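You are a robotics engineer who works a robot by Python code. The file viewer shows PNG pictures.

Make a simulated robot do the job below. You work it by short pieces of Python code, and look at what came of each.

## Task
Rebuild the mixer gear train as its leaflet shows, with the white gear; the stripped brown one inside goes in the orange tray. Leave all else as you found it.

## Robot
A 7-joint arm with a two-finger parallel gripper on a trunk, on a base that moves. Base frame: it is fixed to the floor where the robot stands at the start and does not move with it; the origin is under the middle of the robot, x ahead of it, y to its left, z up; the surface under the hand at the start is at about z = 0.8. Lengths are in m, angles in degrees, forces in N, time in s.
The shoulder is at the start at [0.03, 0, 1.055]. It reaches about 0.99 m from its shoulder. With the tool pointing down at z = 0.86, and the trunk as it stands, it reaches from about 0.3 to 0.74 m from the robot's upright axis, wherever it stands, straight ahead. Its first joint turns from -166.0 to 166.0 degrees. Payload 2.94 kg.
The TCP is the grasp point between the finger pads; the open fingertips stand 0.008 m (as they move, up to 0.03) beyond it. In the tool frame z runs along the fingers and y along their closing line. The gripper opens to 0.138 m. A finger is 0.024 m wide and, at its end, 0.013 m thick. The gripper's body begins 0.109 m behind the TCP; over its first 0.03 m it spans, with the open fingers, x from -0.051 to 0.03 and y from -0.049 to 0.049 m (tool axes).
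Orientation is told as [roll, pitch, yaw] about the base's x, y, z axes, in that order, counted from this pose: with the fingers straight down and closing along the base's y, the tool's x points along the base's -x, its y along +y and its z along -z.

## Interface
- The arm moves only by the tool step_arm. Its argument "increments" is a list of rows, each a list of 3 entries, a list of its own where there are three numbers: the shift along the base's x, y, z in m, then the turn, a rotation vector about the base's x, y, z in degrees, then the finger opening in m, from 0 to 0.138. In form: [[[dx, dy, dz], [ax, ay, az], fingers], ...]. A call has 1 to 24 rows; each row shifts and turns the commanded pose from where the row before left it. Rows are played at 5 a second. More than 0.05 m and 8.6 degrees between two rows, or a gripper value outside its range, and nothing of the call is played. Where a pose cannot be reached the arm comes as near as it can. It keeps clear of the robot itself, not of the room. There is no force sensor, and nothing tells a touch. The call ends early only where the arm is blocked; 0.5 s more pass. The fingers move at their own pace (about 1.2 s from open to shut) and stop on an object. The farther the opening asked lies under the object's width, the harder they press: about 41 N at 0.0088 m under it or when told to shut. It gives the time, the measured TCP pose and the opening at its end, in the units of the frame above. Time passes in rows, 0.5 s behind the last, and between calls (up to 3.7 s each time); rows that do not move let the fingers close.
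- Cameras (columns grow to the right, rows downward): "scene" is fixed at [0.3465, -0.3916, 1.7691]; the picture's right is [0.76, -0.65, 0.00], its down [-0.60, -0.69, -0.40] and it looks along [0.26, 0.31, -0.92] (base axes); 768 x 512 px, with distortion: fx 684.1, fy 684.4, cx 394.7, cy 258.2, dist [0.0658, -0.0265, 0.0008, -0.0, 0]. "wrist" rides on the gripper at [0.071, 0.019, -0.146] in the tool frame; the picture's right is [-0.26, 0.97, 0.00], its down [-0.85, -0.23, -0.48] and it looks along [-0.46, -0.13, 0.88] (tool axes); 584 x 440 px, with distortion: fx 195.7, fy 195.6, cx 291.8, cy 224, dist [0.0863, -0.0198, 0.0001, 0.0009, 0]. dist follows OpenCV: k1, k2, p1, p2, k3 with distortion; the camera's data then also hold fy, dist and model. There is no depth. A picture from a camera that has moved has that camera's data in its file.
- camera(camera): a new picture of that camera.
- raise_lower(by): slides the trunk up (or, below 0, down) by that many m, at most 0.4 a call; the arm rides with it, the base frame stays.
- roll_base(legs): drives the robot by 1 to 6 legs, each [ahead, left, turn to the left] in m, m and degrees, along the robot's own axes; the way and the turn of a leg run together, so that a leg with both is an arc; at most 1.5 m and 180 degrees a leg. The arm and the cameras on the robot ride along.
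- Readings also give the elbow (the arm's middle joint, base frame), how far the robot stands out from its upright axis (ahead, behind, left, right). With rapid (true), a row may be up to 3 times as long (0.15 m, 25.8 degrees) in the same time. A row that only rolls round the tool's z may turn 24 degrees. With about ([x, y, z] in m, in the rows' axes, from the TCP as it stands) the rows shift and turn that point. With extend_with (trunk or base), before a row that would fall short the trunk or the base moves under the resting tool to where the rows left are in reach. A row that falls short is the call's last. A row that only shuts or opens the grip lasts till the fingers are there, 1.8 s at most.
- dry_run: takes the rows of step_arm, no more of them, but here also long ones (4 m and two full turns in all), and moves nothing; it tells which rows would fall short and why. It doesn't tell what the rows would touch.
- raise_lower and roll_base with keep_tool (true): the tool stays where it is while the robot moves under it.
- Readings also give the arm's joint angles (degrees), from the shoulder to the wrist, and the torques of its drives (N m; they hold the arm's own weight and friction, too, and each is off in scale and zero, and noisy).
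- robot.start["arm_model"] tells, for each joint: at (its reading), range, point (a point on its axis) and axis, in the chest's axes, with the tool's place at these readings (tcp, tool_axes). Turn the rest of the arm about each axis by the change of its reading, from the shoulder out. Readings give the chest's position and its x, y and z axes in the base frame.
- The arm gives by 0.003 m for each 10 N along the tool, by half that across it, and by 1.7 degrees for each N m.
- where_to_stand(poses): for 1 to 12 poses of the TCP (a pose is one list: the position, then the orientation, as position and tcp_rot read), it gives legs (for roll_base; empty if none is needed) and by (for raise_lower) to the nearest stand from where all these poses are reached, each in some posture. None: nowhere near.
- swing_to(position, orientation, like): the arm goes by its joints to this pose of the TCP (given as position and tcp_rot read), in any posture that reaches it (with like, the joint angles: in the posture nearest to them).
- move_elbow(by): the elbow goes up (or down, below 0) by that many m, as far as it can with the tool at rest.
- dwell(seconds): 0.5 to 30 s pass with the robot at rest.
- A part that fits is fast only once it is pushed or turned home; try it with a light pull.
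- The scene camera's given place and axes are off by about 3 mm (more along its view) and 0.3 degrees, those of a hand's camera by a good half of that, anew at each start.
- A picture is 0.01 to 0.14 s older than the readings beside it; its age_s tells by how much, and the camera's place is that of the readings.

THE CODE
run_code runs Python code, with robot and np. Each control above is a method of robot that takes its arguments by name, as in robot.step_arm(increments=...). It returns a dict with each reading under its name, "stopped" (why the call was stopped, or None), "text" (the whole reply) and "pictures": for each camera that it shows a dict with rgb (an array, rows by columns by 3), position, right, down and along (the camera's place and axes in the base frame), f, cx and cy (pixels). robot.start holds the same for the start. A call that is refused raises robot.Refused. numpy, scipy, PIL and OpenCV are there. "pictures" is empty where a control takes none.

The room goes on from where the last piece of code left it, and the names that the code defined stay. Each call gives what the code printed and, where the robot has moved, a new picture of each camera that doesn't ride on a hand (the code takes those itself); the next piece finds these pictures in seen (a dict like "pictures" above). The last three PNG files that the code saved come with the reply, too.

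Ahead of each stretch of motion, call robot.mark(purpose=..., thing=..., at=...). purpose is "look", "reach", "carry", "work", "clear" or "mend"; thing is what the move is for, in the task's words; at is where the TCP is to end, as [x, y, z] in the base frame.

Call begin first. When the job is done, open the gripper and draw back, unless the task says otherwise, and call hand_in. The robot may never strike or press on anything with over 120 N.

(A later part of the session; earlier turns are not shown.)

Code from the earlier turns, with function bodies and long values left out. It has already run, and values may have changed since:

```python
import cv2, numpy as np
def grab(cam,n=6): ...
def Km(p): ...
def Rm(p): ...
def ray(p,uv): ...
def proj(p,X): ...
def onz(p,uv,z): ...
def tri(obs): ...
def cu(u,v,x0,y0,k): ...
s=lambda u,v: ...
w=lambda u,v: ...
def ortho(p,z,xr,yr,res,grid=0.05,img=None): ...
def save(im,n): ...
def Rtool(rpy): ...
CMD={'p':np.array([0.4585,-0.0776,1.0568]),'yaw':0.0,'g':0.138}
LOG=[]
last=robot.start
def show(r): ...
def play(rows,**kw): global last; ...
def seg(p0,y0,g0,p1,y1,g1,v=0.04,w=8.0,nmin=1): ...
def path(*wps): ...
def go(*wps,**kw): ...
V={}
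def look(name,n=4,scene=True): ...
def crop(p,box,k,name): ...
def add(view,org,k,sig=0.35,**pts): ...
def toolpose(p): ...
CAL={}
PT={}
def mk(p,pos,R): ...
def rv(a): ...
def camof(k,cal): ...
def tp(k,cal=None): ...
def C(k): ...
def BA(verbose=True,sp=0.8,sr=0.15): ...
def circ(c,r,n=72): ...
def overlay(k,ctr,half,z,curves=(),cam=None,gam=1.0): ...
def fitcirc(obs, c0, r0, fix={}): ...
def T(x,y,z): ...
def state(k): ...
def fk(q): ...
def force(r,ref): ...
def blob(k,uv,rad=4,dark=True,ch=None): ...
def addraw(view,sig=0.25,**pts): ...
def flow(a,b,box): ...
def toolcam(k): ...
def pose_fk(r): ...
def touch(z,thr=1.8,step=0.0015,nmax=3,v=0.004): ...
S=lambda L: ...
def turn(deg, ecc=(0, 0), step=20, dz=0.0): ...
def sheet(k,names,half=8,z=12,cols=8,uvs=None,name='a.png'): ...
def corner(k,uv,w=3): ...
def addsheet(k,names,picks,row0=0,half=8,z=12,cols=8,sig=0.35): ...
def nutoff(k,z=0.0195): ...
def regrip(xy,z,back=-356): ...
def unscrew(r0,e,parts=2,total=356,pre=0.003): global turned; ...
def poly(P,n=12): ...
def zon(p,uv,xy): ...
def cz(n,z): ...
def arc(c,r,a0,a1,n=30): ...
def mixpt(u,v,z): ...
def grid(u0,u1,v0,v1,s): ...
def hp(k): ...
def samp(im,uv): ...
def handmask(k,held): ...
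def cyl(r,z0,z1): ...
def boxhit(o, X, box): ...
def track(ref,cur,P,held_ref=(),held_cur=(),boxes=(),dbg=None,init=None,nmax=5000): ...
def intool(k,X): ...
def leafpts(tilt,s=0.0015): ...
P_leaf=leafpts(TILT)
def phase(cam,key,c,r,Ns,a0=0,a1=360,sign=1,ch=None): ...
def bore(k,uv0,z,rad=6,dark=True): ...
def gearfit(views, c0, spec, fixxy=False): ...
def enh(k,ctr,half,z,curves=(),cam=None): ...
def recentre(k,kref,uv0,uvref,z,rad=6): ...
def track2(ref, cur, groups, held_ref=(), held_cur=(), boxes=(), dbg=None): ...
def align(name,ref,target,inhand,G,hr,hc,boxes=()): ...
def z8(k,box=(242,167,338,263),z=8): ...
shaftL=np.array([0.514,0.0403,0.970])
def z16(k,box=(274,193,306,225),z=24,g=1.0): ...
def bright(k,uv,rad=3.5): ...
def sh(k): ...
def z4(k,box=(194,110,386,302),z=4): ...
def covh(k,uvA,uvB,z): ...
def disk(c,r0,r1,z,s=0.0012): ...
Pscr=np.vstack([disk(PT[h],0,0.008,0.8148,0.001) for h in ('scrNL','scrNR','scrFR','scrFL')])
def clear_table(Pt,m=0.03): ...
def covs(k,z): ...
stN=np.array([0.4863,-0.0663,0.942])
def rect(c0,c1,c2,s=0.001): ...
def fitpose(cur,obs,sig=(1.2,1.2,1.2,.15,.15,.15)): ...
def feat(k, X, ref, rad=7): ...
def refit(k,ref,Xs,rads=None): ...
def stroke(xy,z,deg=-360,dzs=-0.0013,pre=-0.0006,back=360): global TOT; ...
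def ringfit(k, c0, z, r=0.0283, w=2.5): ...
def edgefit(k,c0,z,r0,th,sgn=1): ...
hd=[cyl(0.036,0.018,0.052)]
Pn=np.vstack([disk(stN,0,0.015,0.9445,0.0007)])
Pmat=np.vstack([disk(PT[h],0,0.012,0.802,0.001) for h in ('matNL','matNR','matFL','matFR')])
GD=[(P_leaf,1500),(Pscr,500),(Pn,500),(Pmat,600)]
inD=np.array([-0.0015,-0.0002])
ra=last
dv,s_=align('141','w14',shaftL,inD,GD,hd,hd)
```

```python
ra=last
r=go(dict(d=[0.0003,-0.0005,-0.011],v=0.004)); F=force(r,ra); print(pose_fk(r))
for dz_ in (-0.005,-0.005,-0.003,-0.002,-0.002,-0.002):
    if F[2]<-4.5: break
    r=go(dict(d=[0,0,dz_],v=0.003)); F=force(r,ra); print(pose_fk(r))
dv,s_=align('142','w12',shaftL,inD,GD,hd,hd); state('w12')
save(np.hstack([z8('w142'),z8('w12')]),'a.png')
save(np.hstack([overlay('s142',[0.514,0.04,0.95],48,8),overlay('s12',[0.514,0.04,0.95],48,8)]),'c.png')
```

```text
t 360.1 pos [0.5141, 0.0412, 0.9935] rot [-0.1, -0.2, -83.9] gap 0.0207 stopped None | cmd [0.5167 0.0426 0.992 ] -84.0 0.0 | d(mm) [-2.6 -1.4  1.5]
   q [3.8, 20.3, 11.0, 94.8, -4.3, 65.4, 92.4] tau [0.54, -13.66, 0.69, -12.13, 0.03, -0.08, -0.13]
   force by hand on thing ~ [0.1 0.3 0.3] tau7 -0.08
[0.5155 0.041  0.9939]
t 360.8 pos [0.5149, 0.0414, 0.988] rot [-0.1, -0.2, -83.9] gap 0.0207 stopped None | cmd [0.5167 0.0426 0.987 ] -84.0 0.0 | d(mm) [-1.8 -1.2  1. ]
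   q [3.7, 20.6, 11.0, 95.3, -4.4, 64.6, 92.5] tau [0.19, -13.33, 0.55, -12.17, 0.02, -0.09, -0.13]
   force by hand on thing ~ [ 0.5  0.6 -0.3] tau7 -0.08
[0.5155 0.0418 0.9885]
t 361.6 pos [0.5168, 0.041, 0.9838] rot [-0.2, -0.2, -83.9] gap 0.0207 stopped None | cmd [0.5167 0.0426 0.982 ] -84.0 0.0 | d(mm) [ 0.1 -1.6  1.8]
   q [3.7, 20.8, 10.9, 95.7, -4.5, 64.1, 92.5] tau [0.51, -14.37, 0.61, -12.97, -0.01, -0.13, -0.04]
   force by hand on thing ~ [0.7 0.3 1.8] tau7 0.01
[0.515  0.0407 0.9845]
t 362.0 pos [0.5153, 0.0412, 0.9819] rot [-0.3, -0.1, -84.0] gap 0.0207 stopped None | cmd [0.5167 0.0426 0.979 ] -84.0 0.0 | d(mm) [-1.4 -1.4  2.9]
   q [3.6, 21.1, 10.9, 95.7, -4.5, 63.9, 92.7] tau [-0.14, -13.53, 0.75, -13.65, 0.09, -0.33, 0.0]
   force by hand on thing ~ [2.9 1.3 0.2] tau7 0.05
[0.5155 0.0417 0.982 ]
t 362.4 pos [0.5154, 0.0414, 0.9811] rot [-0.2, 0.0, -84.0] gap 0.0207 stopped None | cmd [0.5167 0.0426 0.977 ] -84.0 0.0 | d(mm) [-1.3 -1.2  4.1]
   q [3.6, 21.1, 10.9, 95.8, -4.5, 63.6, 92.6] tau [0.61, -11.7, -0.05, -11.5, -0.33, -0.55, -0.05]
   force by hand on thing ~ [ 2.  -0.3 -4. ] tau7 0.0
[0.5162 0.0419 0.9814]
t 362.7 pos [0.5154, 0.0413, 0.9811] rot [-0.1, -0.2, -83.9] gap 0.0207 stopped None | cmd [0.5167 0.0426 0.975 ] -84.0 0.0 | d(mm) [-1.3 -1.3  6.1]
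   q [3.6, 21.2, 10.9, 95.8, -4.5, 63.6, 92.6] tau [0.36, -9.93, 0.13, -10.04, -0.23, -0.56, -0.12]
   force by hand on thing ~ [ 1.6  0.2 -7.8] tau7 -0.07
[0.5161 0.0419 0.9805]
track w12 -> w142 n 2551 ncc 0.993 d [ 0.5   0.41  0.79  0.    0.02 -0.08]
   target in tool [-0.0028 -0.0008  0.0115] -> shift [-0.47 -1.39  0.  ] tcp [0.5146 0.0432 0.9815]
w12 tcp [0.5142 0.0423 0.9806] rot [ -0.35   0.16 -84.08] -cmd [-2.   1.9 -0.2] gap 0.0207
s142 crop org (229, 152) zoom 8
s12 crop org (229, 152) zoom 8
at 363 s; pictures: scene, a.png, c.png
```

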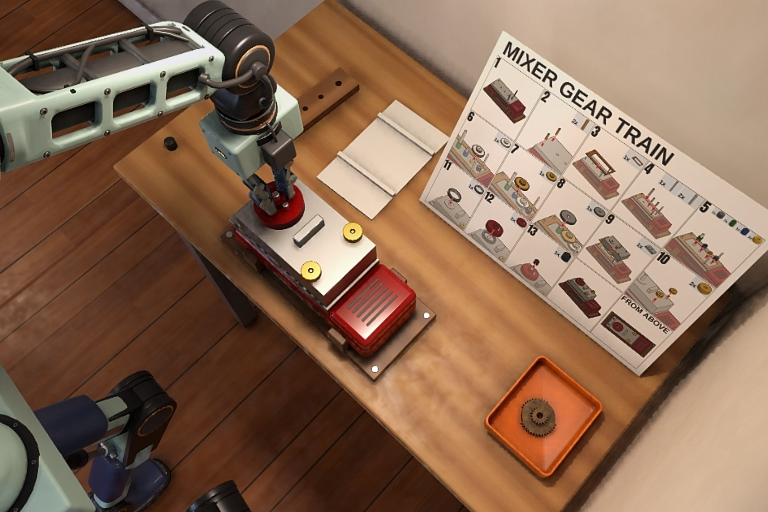

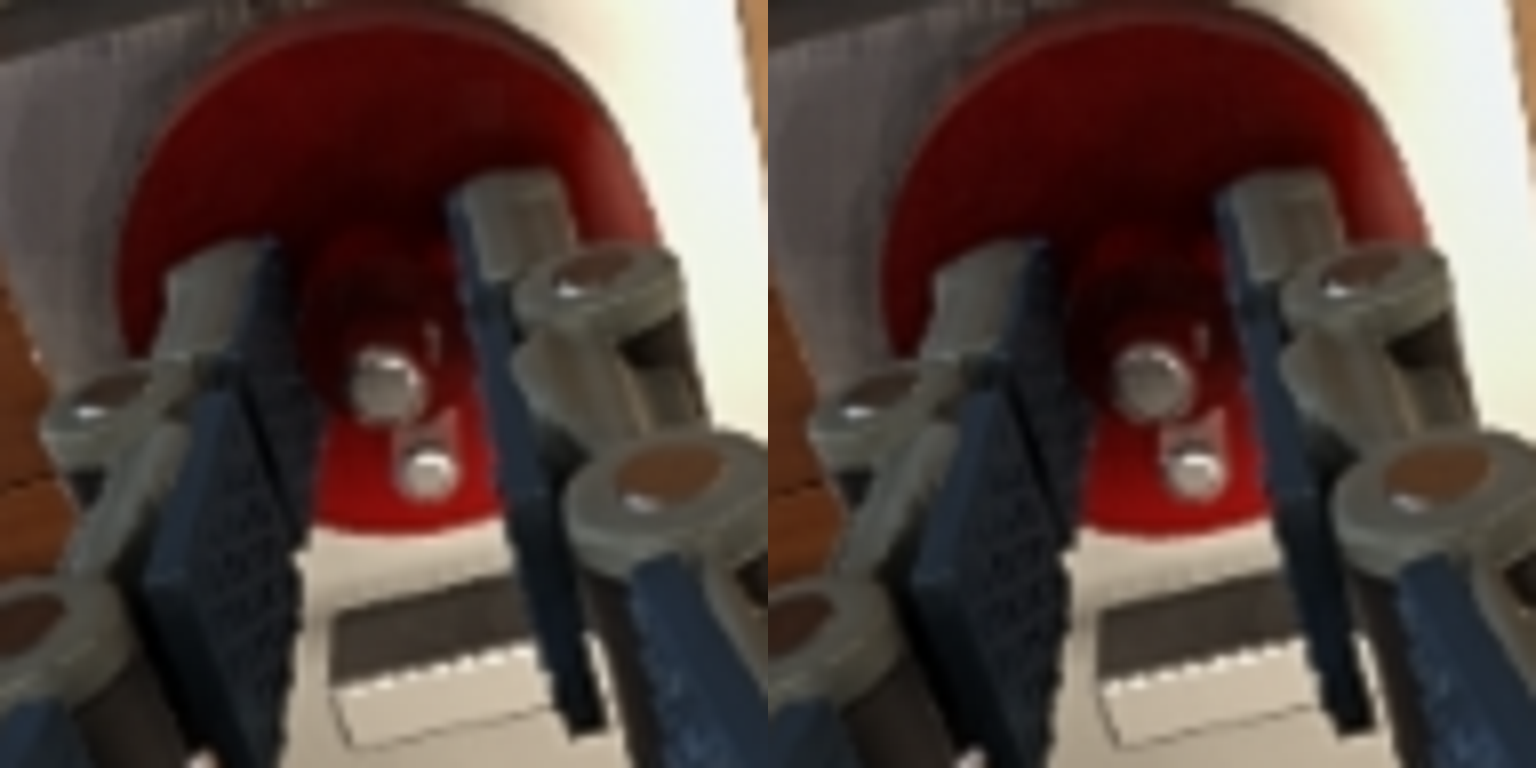

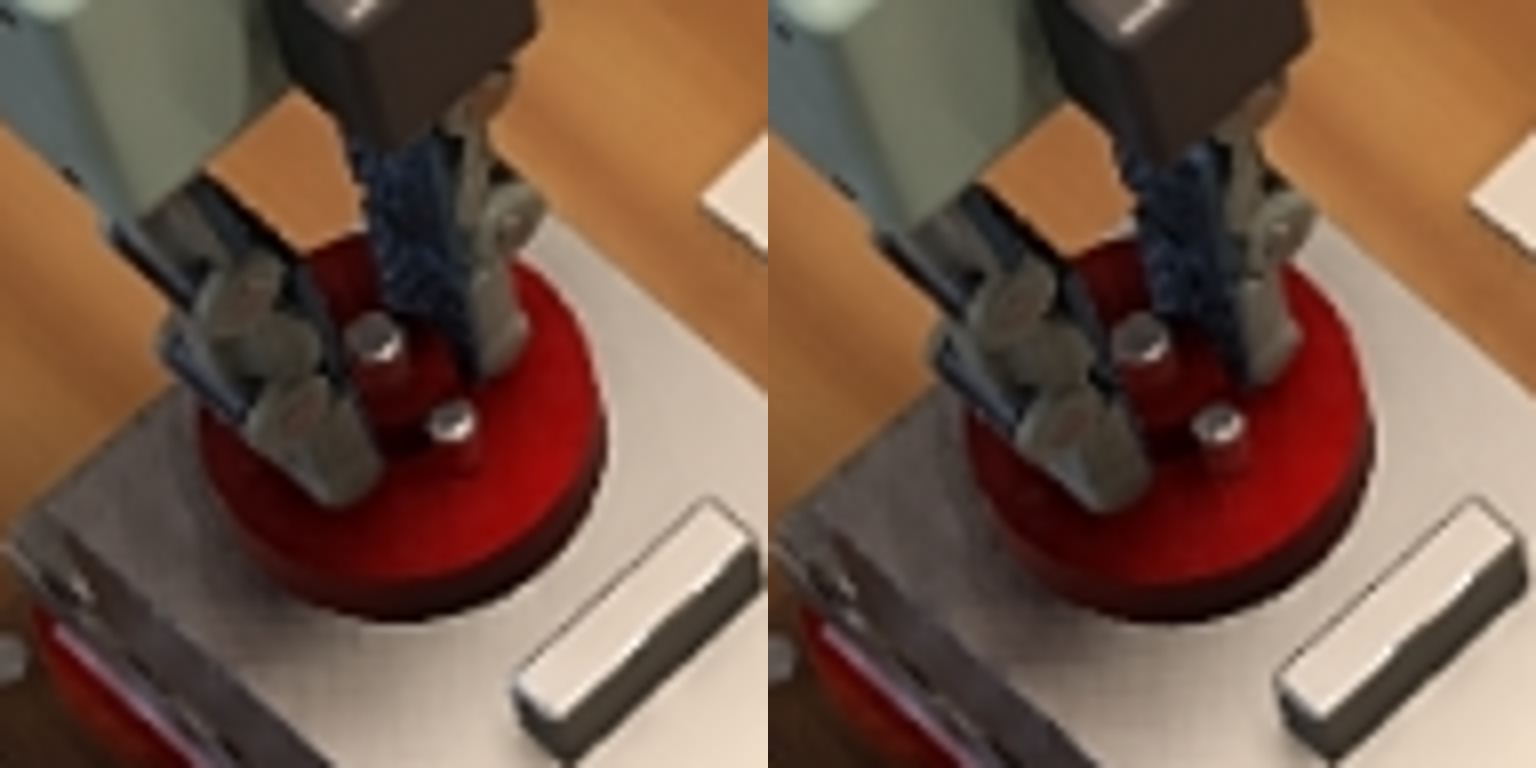

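```python
robot.mark(purpose='clear',thing='red disc',at=[0.516,0.044,1.005])
go(dict(p=[0.5165,0.0423,0.980]),dict(g=0.04),dict(p=[0.516,0.044,1.005],v=0.02))
robot.mark(purpose='reach',thing='black cap',at=[0.476,0.3158,0.8334])
go(dict(p=[0.51,0.09,1.012]),dict(p=[0.492,0.21,0.97]),dict(p=[0.478,0.305,0.895]),dict(p=[0.4765,0.3165,0.86],g=0.036,v=0.03))
look('143',n=5); print(pose_fk(last))
for k in ['w2','w3','w4','w5','w6','w7','w8','w9','w10']:
    if k in V: print(k,V[k].get('cmd'),V[k]['gap']); state(k)
def zg_(k,box=(258,177,322,241),z=6,gam=0.6):
    im=z8(k,box,z); return (255*(im/255.)**gam).astype(np.uint8)
save(np.hstack([zg_('w143',(242,157,338,253),8),zg_('w10',(242,157,338,253),8)]),'a.png')
save(np.vstack([np.hstack([zg_(k) for k in ('w3','w4','w5','w6')]),np.hstack([zg_(k) for k in ('w7','w8','w9','w10')])]),'b.png')
save(np.hstack([overlay('s143',[0.514,0.04,0.95],48,8),overlay('s9',[0.514,0.04,0.95],48,8)]),'c.png')
for i,(c,r) in enumerate(LOG[:14]): print(i,c['p'].round(4),round(c['yaw'],1),c['g'],pose_fk(r).round(4),r['finger_gap'],r['joint torques'])
```

```text
t 364.2 pos [0.5154, 0.0433, 1.0065] rot [-0.1, -0.3, -83.9] gap 0.0402 stopped None | cmd [0.516 0.044 1.005] -84.0 0.04 | d(mm) [-0.6 -0.7  1.5]
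   q [3.3, 19.7, 10.9, 93.4, -4.1, 67.4, 92.5] tau [0.54, -13.3, 0.64, -11.78, 0.14, 0.05, -0.15]
t 367.0 pos [0.4724, 0.317, 0.8616] rot [0.0, -0.2, -84.0] gap 0.0365 stopped None | cmd [0.4765 0.3165 0.86  ] -84.0 0.036 | d(mm) [-4.1  0.5  1.6]
   q [-25.2, 38.4, 14.8, 90.0, -11.6, 53.1, 128.1] tau [0.94, -16.64, 1.72, -10.62, 0.09, -0.06, -0.08]
[0.4738 0.3165 0.8614]
w2 {'p': array([0.5147, 0.0404, 0.9959]), 'yaw': -84.00000000000003, 'g': 0.04} 0.0397
w2 tcp [0.5137 0.04   0.9938] rot [ -0.52  -0.17 -84.2 ] -cmd [-1.  -0.4 -2.1] gap 0.0397
w3 {'p': array([0.5147, 0.0404, 0.9959]), 'yaw': -84.00000000000003, 'g': 0.0} 0.0175
w3 tcp [0.5131 0.0404 0.9957] rot [ -0.25  -0.05 -84.12] -cmd [-1.6 -0.  -0.2] gap 0.0175
w4 {'p': array([0.5147, 0.0404, 0.9989]), 'yaw': -84.00000000000003, 'g': 0.0} 0.0175
w4 tcp [0.5132 0.0404 0.9958] rot [ -0.29  -0.11 -84.14] -cmd [-1.5  0.  -3.1] gap 0.0175
w5 {'p': array([0.5147, 0.0404, 1.0014]), 'yaw': -84.00000000000003, 'g': 0.0} 0.0175
w5 tcp [0.5136 0.0394 1.0004] rot [ -0.22   0.   -84.11] -cmd [-1.1 -1.  -1. ] gap 0.0175
w6 {'p': array([0.476 , 0.3158, 0.8669]), 'yaw': -84.00000000000003, 'g': 0.0} 0.0175
w6 tcp [0.4753 0.3155 0.8648] rot [ -0.16   0.07 -84.17] -cmd [-0.7 -0.3 -2.1] gap 0.0175
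w7 {'p': array([0.476 , 0.3158, 0.8364]), 'yaw': -84.00000000000003, 'g': 0.0} 0.0175
w7 tcp [0.4758 0.3154 0.8357] rot [ -0.25   0.05 -84.11] -cmd [-0.2 -0.4 -0.7] gap 0.0175
w8 {'p': array([0.476 , 0.3158, 0.8349]), 'yaw': -84.00000000000003, 'g': 0.0} 0.0175
w8 tcp [0.4764 0.3182 0.8339] rot [ -0.23   0.04 -84.12] -cmd [ 0.4  2.4 -1. ] gap 0.0175
w9 {'p': array([0.476 , 0.3158, 0.8329]), 'yaw': -84.00000000000003, 'g': 0.0} 0.0175
w9 tcp [0.4757 0.3157 0.8334] rot [ -0.36   0.18 -84.1 ] -cmd [-0.3 -0.1  0.5] gap 0.0175
w10 {'p': array([0.476 , 0.3158, 0.8329]), 'yaw': -84.00000000000003, 'g': 0.04} 0.0396
w10 tcp [0.4752 0.3153 0.8324] rot [ -0.27   0.11 -84.08] -cmd [-0.8 -0.5 -0.5] gap 0.0396
s143 crop org (229, 152) zoom 8
s9 crop org (229, 152) zoom 8
0 [0.505 0.034 1.055] -84.0 0.05 [0.5057 0.033  1.0534] 0.0499 [0.42, -13.06, 0.45, -12.11, 0.24, -0.09, -0.18]
1 [0.5147 0.0404 0.9959] -84.0 0.04 [0.5139 0.0391 0.9939] 0.0397 [0.04, -13.14, 0.12, -11.62, 0.05, -0.02, -0.03]
2 [0.5147 0.0404 0.9959] -84.0 0.0 [0.5149 0.04   0.9948] 0.0175 [-0.1, -13.44, 0.06, -9.62, 0.14, 0.47, -0.07]
3 [0.5147 0.0404 0.9989] -84.0 0.0 [0.5139 0.0395 0.995 ] 0.0175 [-0.55, -16.21, 0.42, -13.43, 0.34, 0.86, -0.02]
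4 [0.5147 0.0404 1.0014] -84.0 0.0 [0.5143 0.0401 1.0002] 0.0175 [0.02, -13.43, 0.49, -11.86, 0.24, 0.17, -0.09]
5 [0.476  0.3158 0.8669] -84.0 0.0 [0.4766 0.3155 0.8644] 0.0175 [0.5, -16.37, 0.83, -10.22, 0.21, -0.05, -0.11]
6 [0.476  0.3158 0.8364] -84.0 0.0 [0.4773 0.315  0.8355] 0.0175 [0.15, -16.79, 0.54, -10.66, 0.05, 0.08, 0.02]
7 [0.476  0.3158 0.8349] -84.0 0.0 [0.4769 0.3158 0.835 ] 0.0175 [0.0, -16.96, 0.07, -10.23, -0.02, -0.07, 0.01]
8 [0.476  0.3158 0.8329] -84.0 0.0 [0.4761 0.3158 0.8326] 0.0175 [0.33, -15.98, 0.25, -9.73, -0.03, -0.2, -0.04]
9 [0.476  0.3158 0.8329] -84.0 0.04 [0.4772 0.315  0.8326] 0.0396 [0.23, -17.59, 0.18, -9.97, 0.12, 0.0, 0.01]
10 [0.5147 0.0404 0.9808] -84.0 0.04 [0.5128 0.0404 0.9791] 0.0396 [0.04, -12.93, -0.01, -11.31, 0.12, -0.09, -0.03]
11 [0.5162 0.0404 0.9808] -84.0 0.0 [0.5157 0.0406 0.98  ] 0.0207 [0.57, -13.41, 0.01, -10.24, -0.12, 0.04, 0.0]
12 [0.5162 0.0404 0.9858] -84.0 0.0 [0.5153 0.0403 0.9842] 0.0207 [1.11, -13.61, -1.17, -12.24, -0.4, 0.07, -0.05]
13 [0.5157 0.0404 1.0028] -84.0 0.0 [0.5152 0.0407 1.0032] 0.0207 [0.42, -13.55, -0.51, -12.69, -0.07, 0.05, -0.04]
at 367 s; pictures: scene, a.png, b.png, c.png
```

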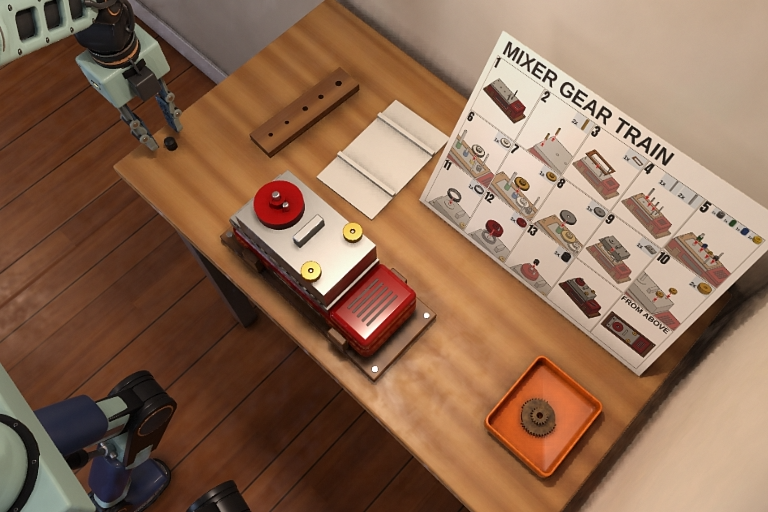

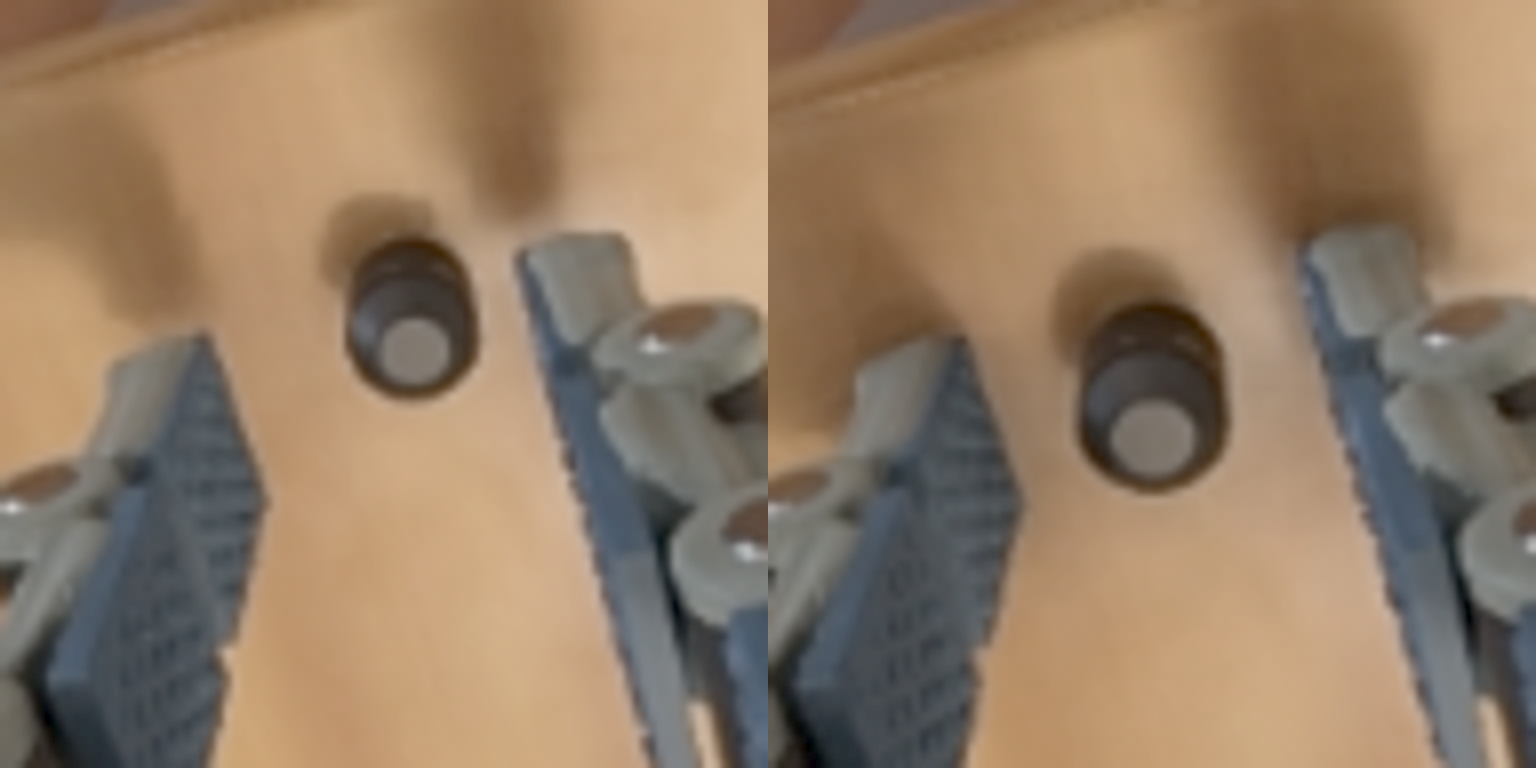

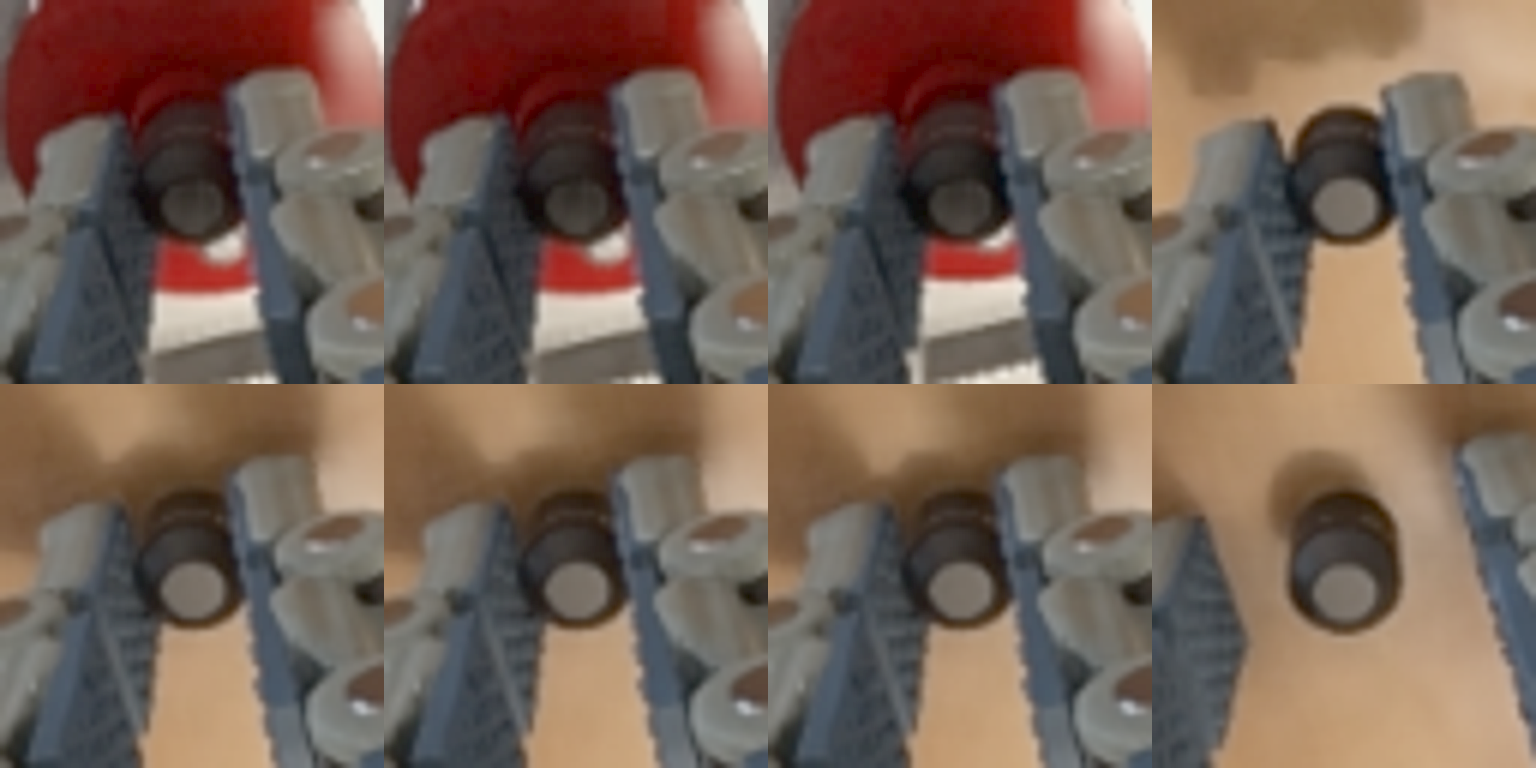

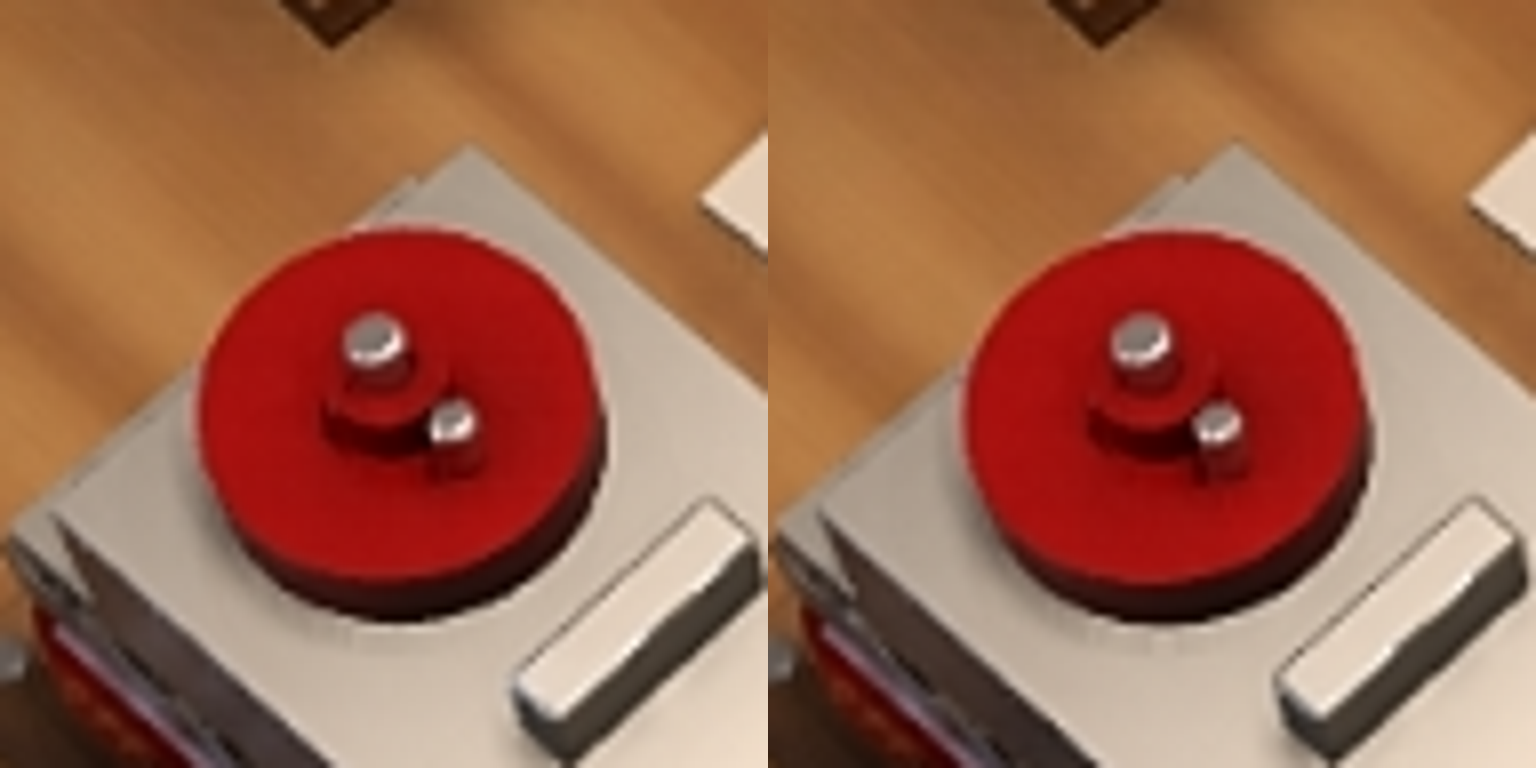

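```python
zc=0.0165
def capuv(k,uv0,rad=6): return blob(k,uv0,rad,dark=False,ch=2)
u9=capuv('w9',cu(1152-768,440,242,157,8)); b9=onz(toolcam('w9'),u9,zc)
u=capuv('w143',cu(414,350,242,157,8),5.2); b=onz(toolcam('w143'),u,zc+pose_fk(last)[2]-0.8332); print(u9,b9,u,b)
dv=Rtool([0,0,CMD['yaw']])@np.r_[(b-b9)[:2],0]; print(dv)
assert np.linalg.norm(dv)<0.006
go(dict(p=[CMD['p'][0]+dv[0]*0.7,CMD['p'][1]+dv[1]*0.7,0.8318],g=0.032,v=0.012))
look('144',n=5,scene=False); print(pose_fk(last))
b=onz(toolcam('w144'),capuv('w144',u9),zc+pose_fk(last)[2]-0.8332); dv=Rtool([0,0,CMD['yaw']])@np.r_[(b-b9)[:2],0]; print(b,dv)
save(np.hstack([zg_('w144',(242,157,338,253),8),zg_('w10',(242,157,338,253),8)]),'a.png')
```

```text
[289.938  210.8913] [-0.0001  0.0001  0.0165] [293.2503 200.3771] [-0.0019  0.0031  0.0447]
[ 0.0031 -0.0015  0.    ]
t 368.1 pos [0.476, 0.3146, 0.8339] rot [0.0, -0.1, -84.0] gap 0.0326 stopped None | cmd [0.4787 0.3155 0.8318] -84.0 0.032 | d(mm) [-2.7 -0.9  2.1]
   q [-24.3, 41.1, 15.6, 90.6, -13.4, 50.2, 129.0] tau [0.08, -17.12, 1.83, -9.32, 0.13, -0.02, 0.0]
[0.4761 0.3143 0.834 ]
[0.0003 0.0009 0.0173] [0.0008 0.0005 0.    ]
at 368 s; pictures: scene, a.png
```

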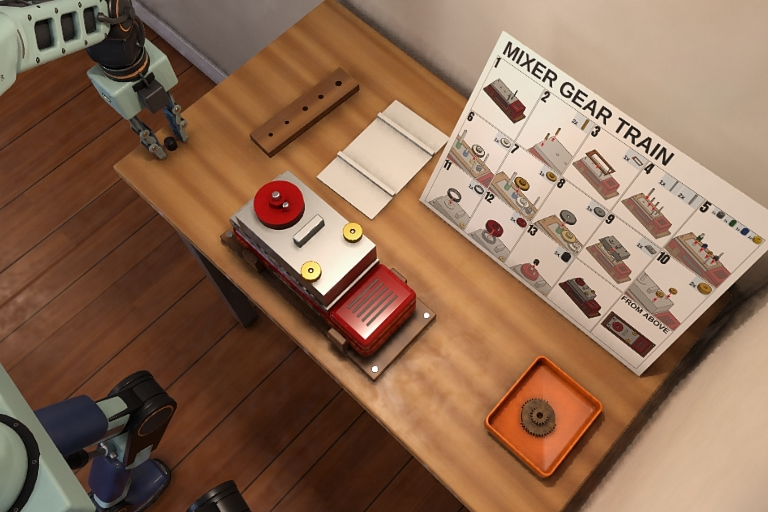

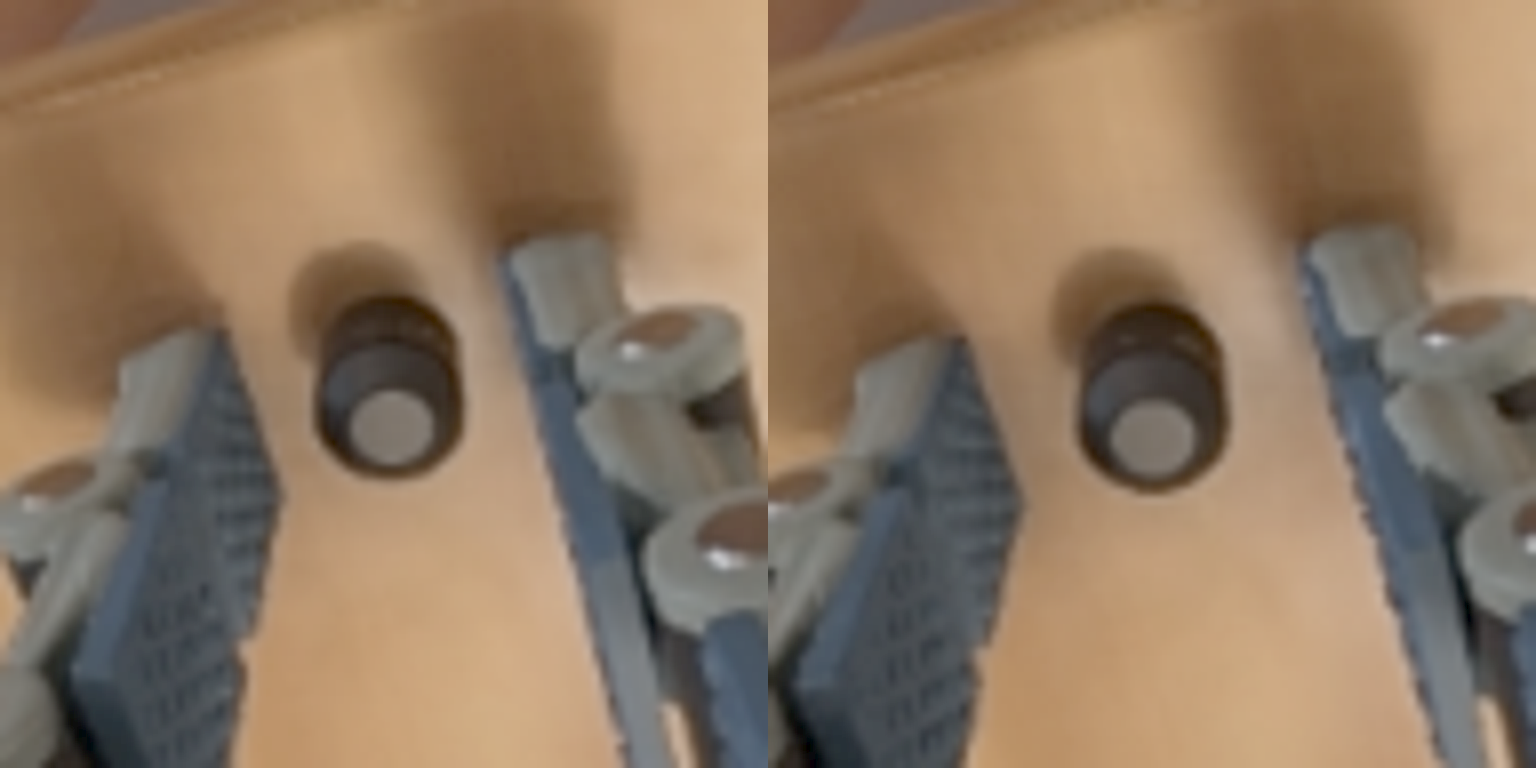

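```python
go(dict(d=dv*0.8,g=0.024),dict(g=0.0))
look('145',n=5,scene=False); print(pose_fk(last)); zg=pose_fk(last)[2]
uc=capuv('w145',u9); print(uc,u9, onz(toolcam('w145'),uc,zc+zg-0.8332), b9)
save(np.hstack([zg_('w145',(258,177,322,241),12),zg_('w9',(258,177,322,241),12)]),'a.png')
if abs(last['finger_gap']-0.0175)<0.0015:
    robot.mark(purpose='carry',thing='black cap',at=[0.5147,0.0412,0.9957])
    p=CMD['p']
    go(dict(p=[p[0],p[1]-0.002,0.865],v=0.02),dict(p=[0.487,0.255,0.95]),dict(p=[0.507,0.115,1.018]),dict(p=[0.5158,0.0428,1.018]),dict(p=[0.5158,0.0428,1.0075],v=0.006))
    look('146',n=5); print(pose_fk(last))
    hk=[cyl(0.011,0.014,0.036)]
    for k in ('w146','w3','w4','w5'):
        CAL.pop(k,None); track2('w14',k,GD,hd,hk); state(k); print(intool(k,shaftL))
    save(np.hstack([zg_('w146',(258,177,322,241),12),zg_('w5',(258,177,322,241),12)]),'b.png')
    save(np.hstack([overlay('s146',[0.514,0.04,0.97],32,12,[circ(shaftL,0.0045,16)],gam=0.6),overlay('s5',[0.514,0.04,0.97],32,12,[circ(shaftL,0.0045,16)],gam=0.6)]),'c.png')
```

```text
t 369.2 pos [0.4761, 0.3164, 0.8346] rot [0.0, -0.1, -84.0] gap 0.0177 stopped None | cmd [0.4793 0.3159 0.8318] -84.0 0.0 | d(mm) [-3.2  0.5  2.8]
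   q [-24.4, 41.3, 15.6, 90.3, -13.4, 50.3, 129.0] tau [0.27, -16.9, 1.62, -10.2, 0.09, -0.06, -0.03]
[0.4766 0.3156 0.8336]
[290.3341 211.6274] [289.938  210.8913] [-0.0011  0.0002  0.0169] [-0.0001  0.0001  0.0165]
t 372.1 pos [0.5155, 0.042, 1.0094] rot [0.0, -0.2, -84.0] gap 0.0177 stopped None | cmd [0.5158 0.0428 1.0075] -84.0 0.0 | d(mm) [-0.3 -0.8  1.9]
   q [5.2, 19.4, 12.9, 93.3, -4.6, 67.8, 92.9] tau [0.54, -13.45, 0.6, -11.43, 0.19, 0.0, -0.06]
[0.515  0.0423 1.0111]
track w14 -> w146 n 2490 ncc 0.986 d [-0.62  1.28  0.67  0.09  0.03  0.02]
w146 tcp [0.514  0.0437 1.0108] rot [ -0.23   0.01 -84.05] -cmd [-1.8  0.9  3.3] gap 0.0177
[-0.0033 -0.0002  0.0408]
track w14 -> w3 n 2490 ncc 0.986 d [ 0.84  0.44 -0.66  0.15 -0.01 -0.04]
w3 tcp [0.514  0.0408 0.995 ] rot [ -0.22   0.1  -84.16] -cmd [-0.7  0.4 -0.9] gap 0.0175
[-0.0006  0.0001  0.025 ]
track w14 -> w4 n 2490 ncc 0.987 d [ 0.77  0.47 -0.79  0.16 -0.04 -0.04]
w4 tcp [0.514  0.0409 0.995 ] rot [ -0.24   0.05 -84.18] -cmd [-0.7  0.5 -3.9] gap 0.0175
[-0.0006  0.0001  0.025 ]
track w14 -> w5 n 2490 ncc 0.992 d [-0.    1.58 -0.13  0.11  0.02 -0.01]
w5 tcp [0.5136 0.041  1.0003] rot [ -0.22   0.11 -84.11] -cmd [-1.1  0.6 -1.1] gap 0.0175
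[-0.0008  0.0004  0.0303]
s146 crop org (243, 161) zoom 12
s5 crop org (243, 161) zoom 12
at 372 s; pictures: scene, a.png, b.png, c.png
```

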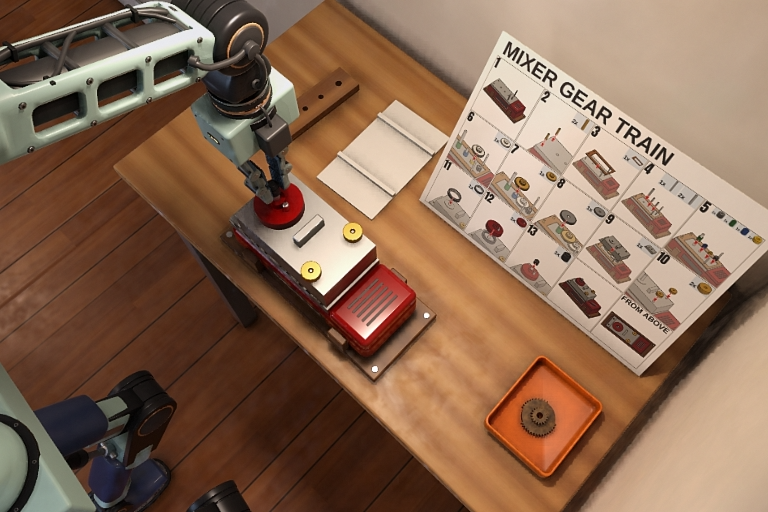

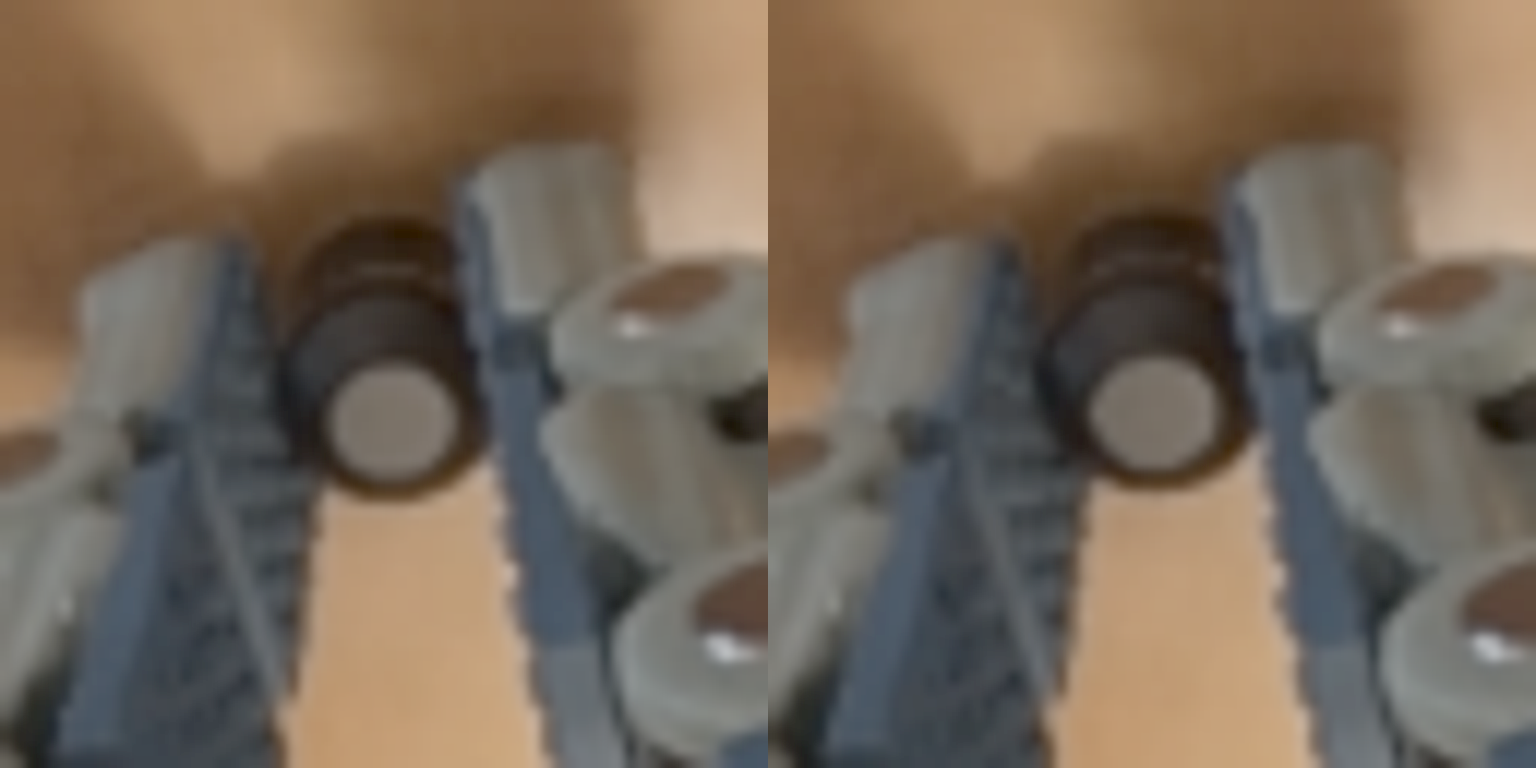

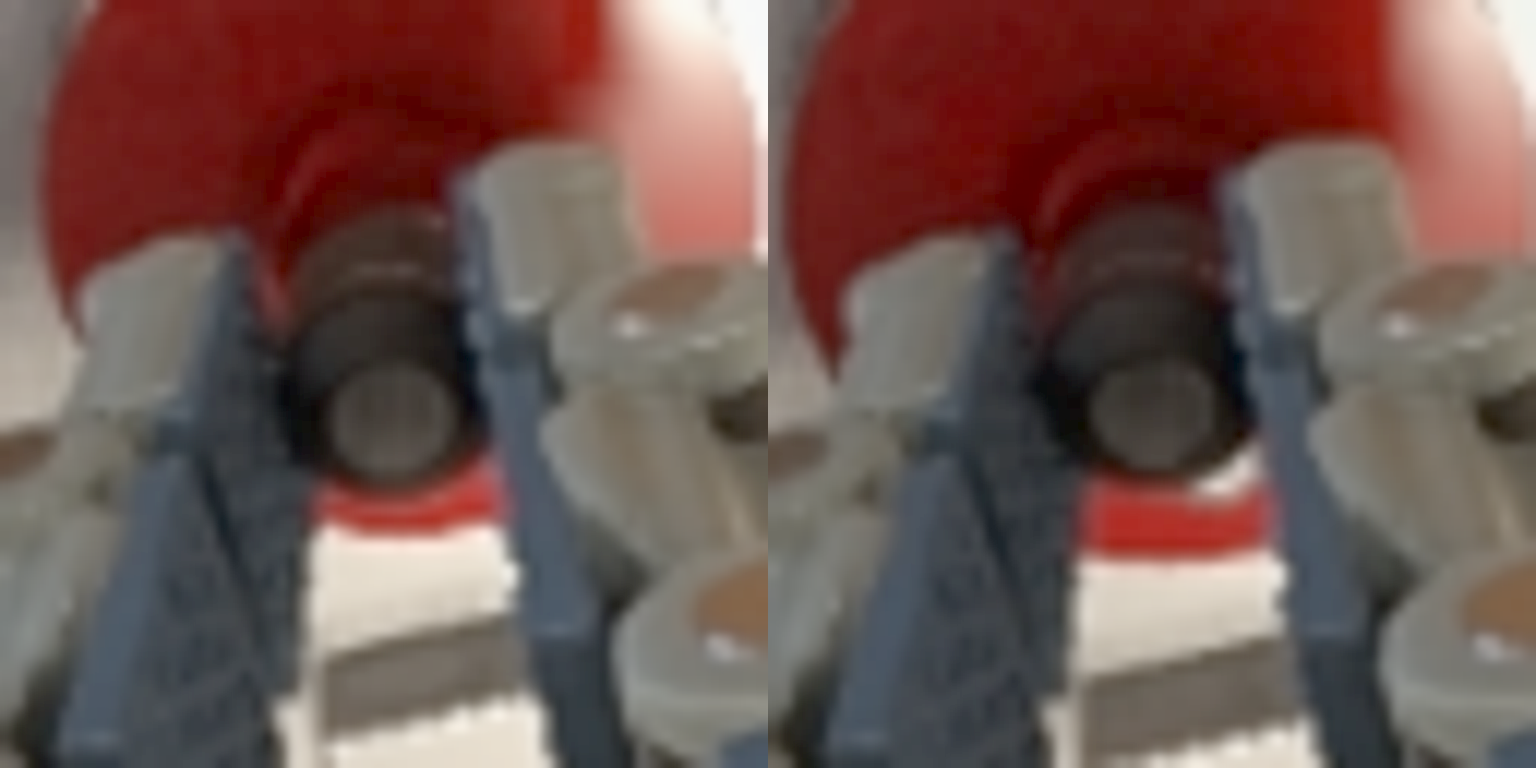

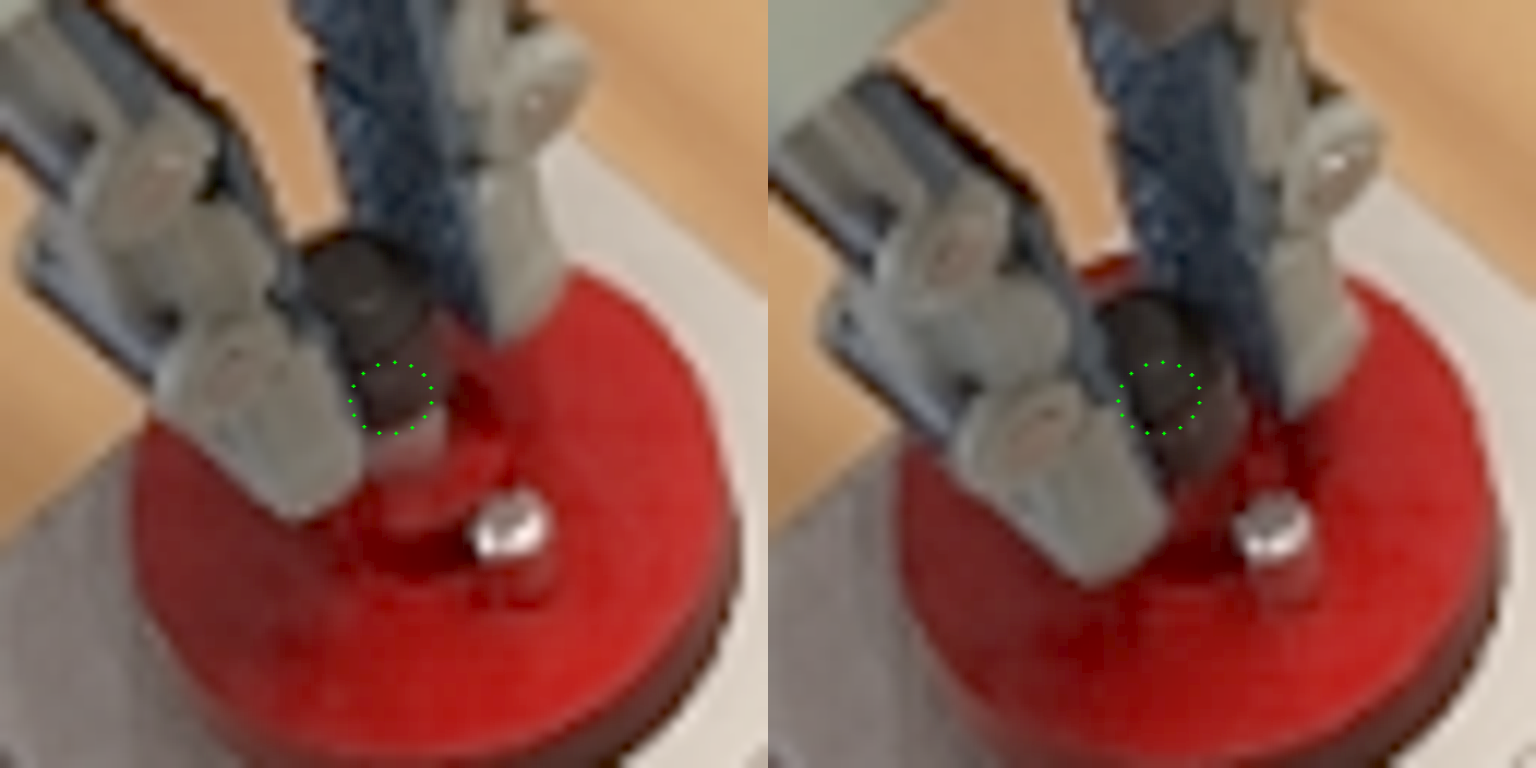

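```python
shNow=shaftL+[0.00025,-0.0002,0]; inC=np.array([-0.0014,0.0003])
dv=Rtool([0,0,CMD['yaw']])@np.r_[intool('w146',shNow)[:2]-inC,0]; print(dv)
go(dict(d=dv*0.85+[0,0,-0.004],n=2))
dv,s_=align('147','w5',shNow,inC,GD,hk,hk)
```

```text
[-0.     -0.0022  0.    ]
t 372.8 pos [0.5161, 0.0411, 1.0044] rot [0.0, -0.1, -84.0] gap 0.0177 stopped None | cmd [0.5158 0.0409 1.0035] -84.0 0.0 | d(mm) [0.3 0.2 0.9]
   q [5.2, 19.8, 12.8, 93.7, -4.7, 67.1, 92.8] tau [0.18, -13.09, 0.31, -11.33, 0.06, -0.09, -0.08]
track w5 -> w147 n 2490 ncc 0.99 d [-0.44  1.55  0.74  0.11  0.08  0.06]
   target in tool [-0.0029 -0.0008  0.036 ] -> shift [-0.99 -1.59  0.  ] tcp [0.5149 0.0431 1.006 ]
at 373 s; pictures: scene
```

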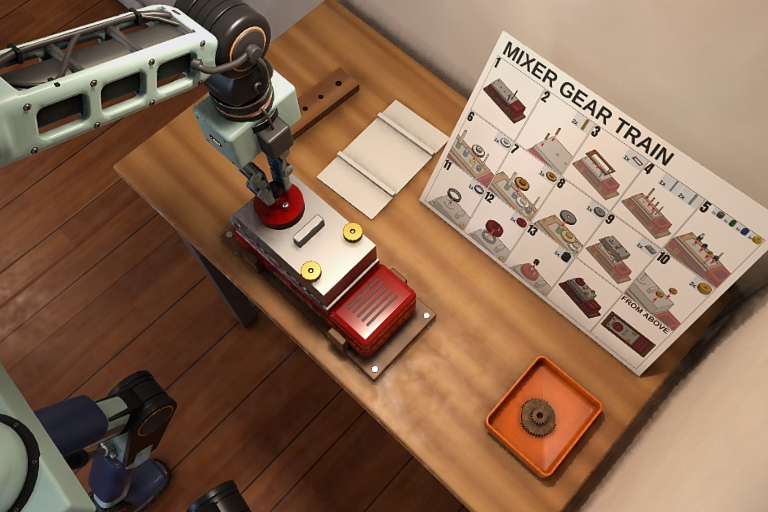

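```python
go(dict(d=dv*0.85,n=2))
dv,s_=align('148','w5',shNow,inC,GD,hk,hk)
save(np.hstack([overlay('s148',[0.514,0.04,0.97],32,12,[circ(shaftL,0.0045,16)],gam=0.6),overlay('s5',[0.514,0.04,0.97],32,12,[circ(shaftL,0.0045,16)],gam=0.6)]),'c.png')
```

```text
t 373.5 pos [0.5139, 0.0383, 1.0053] rot [0.0, -0.1, -84.0] gap 0.0177 stopped None | cmd [0.515  0.0396 1.0035] -84.0 0.0 | d(mm) [-1.1 -1.3  1.8]
   q [5.4, 19.4, 12.7, 94.1, -4.6, 66.9, 92.5] tau [0.22, -12.42, 1.03, -12.09, 0.05, -0.02, -0.02]
track w5 -> w148 n 2490 ncc 0.988 d [ 1.04  0.48  0.02  0.03 -0.01  0.06]
   target in tool [-0.0007  0.001   0.0364] -> shift [0.66 0.78 0.  ] tcp [0.5133 0.0407 1.0064]
s148 crop org (243, 161) zoom 12
s5 crop org (243, 161) zoom 12
at 374 s; pictures: scene, c.png
```

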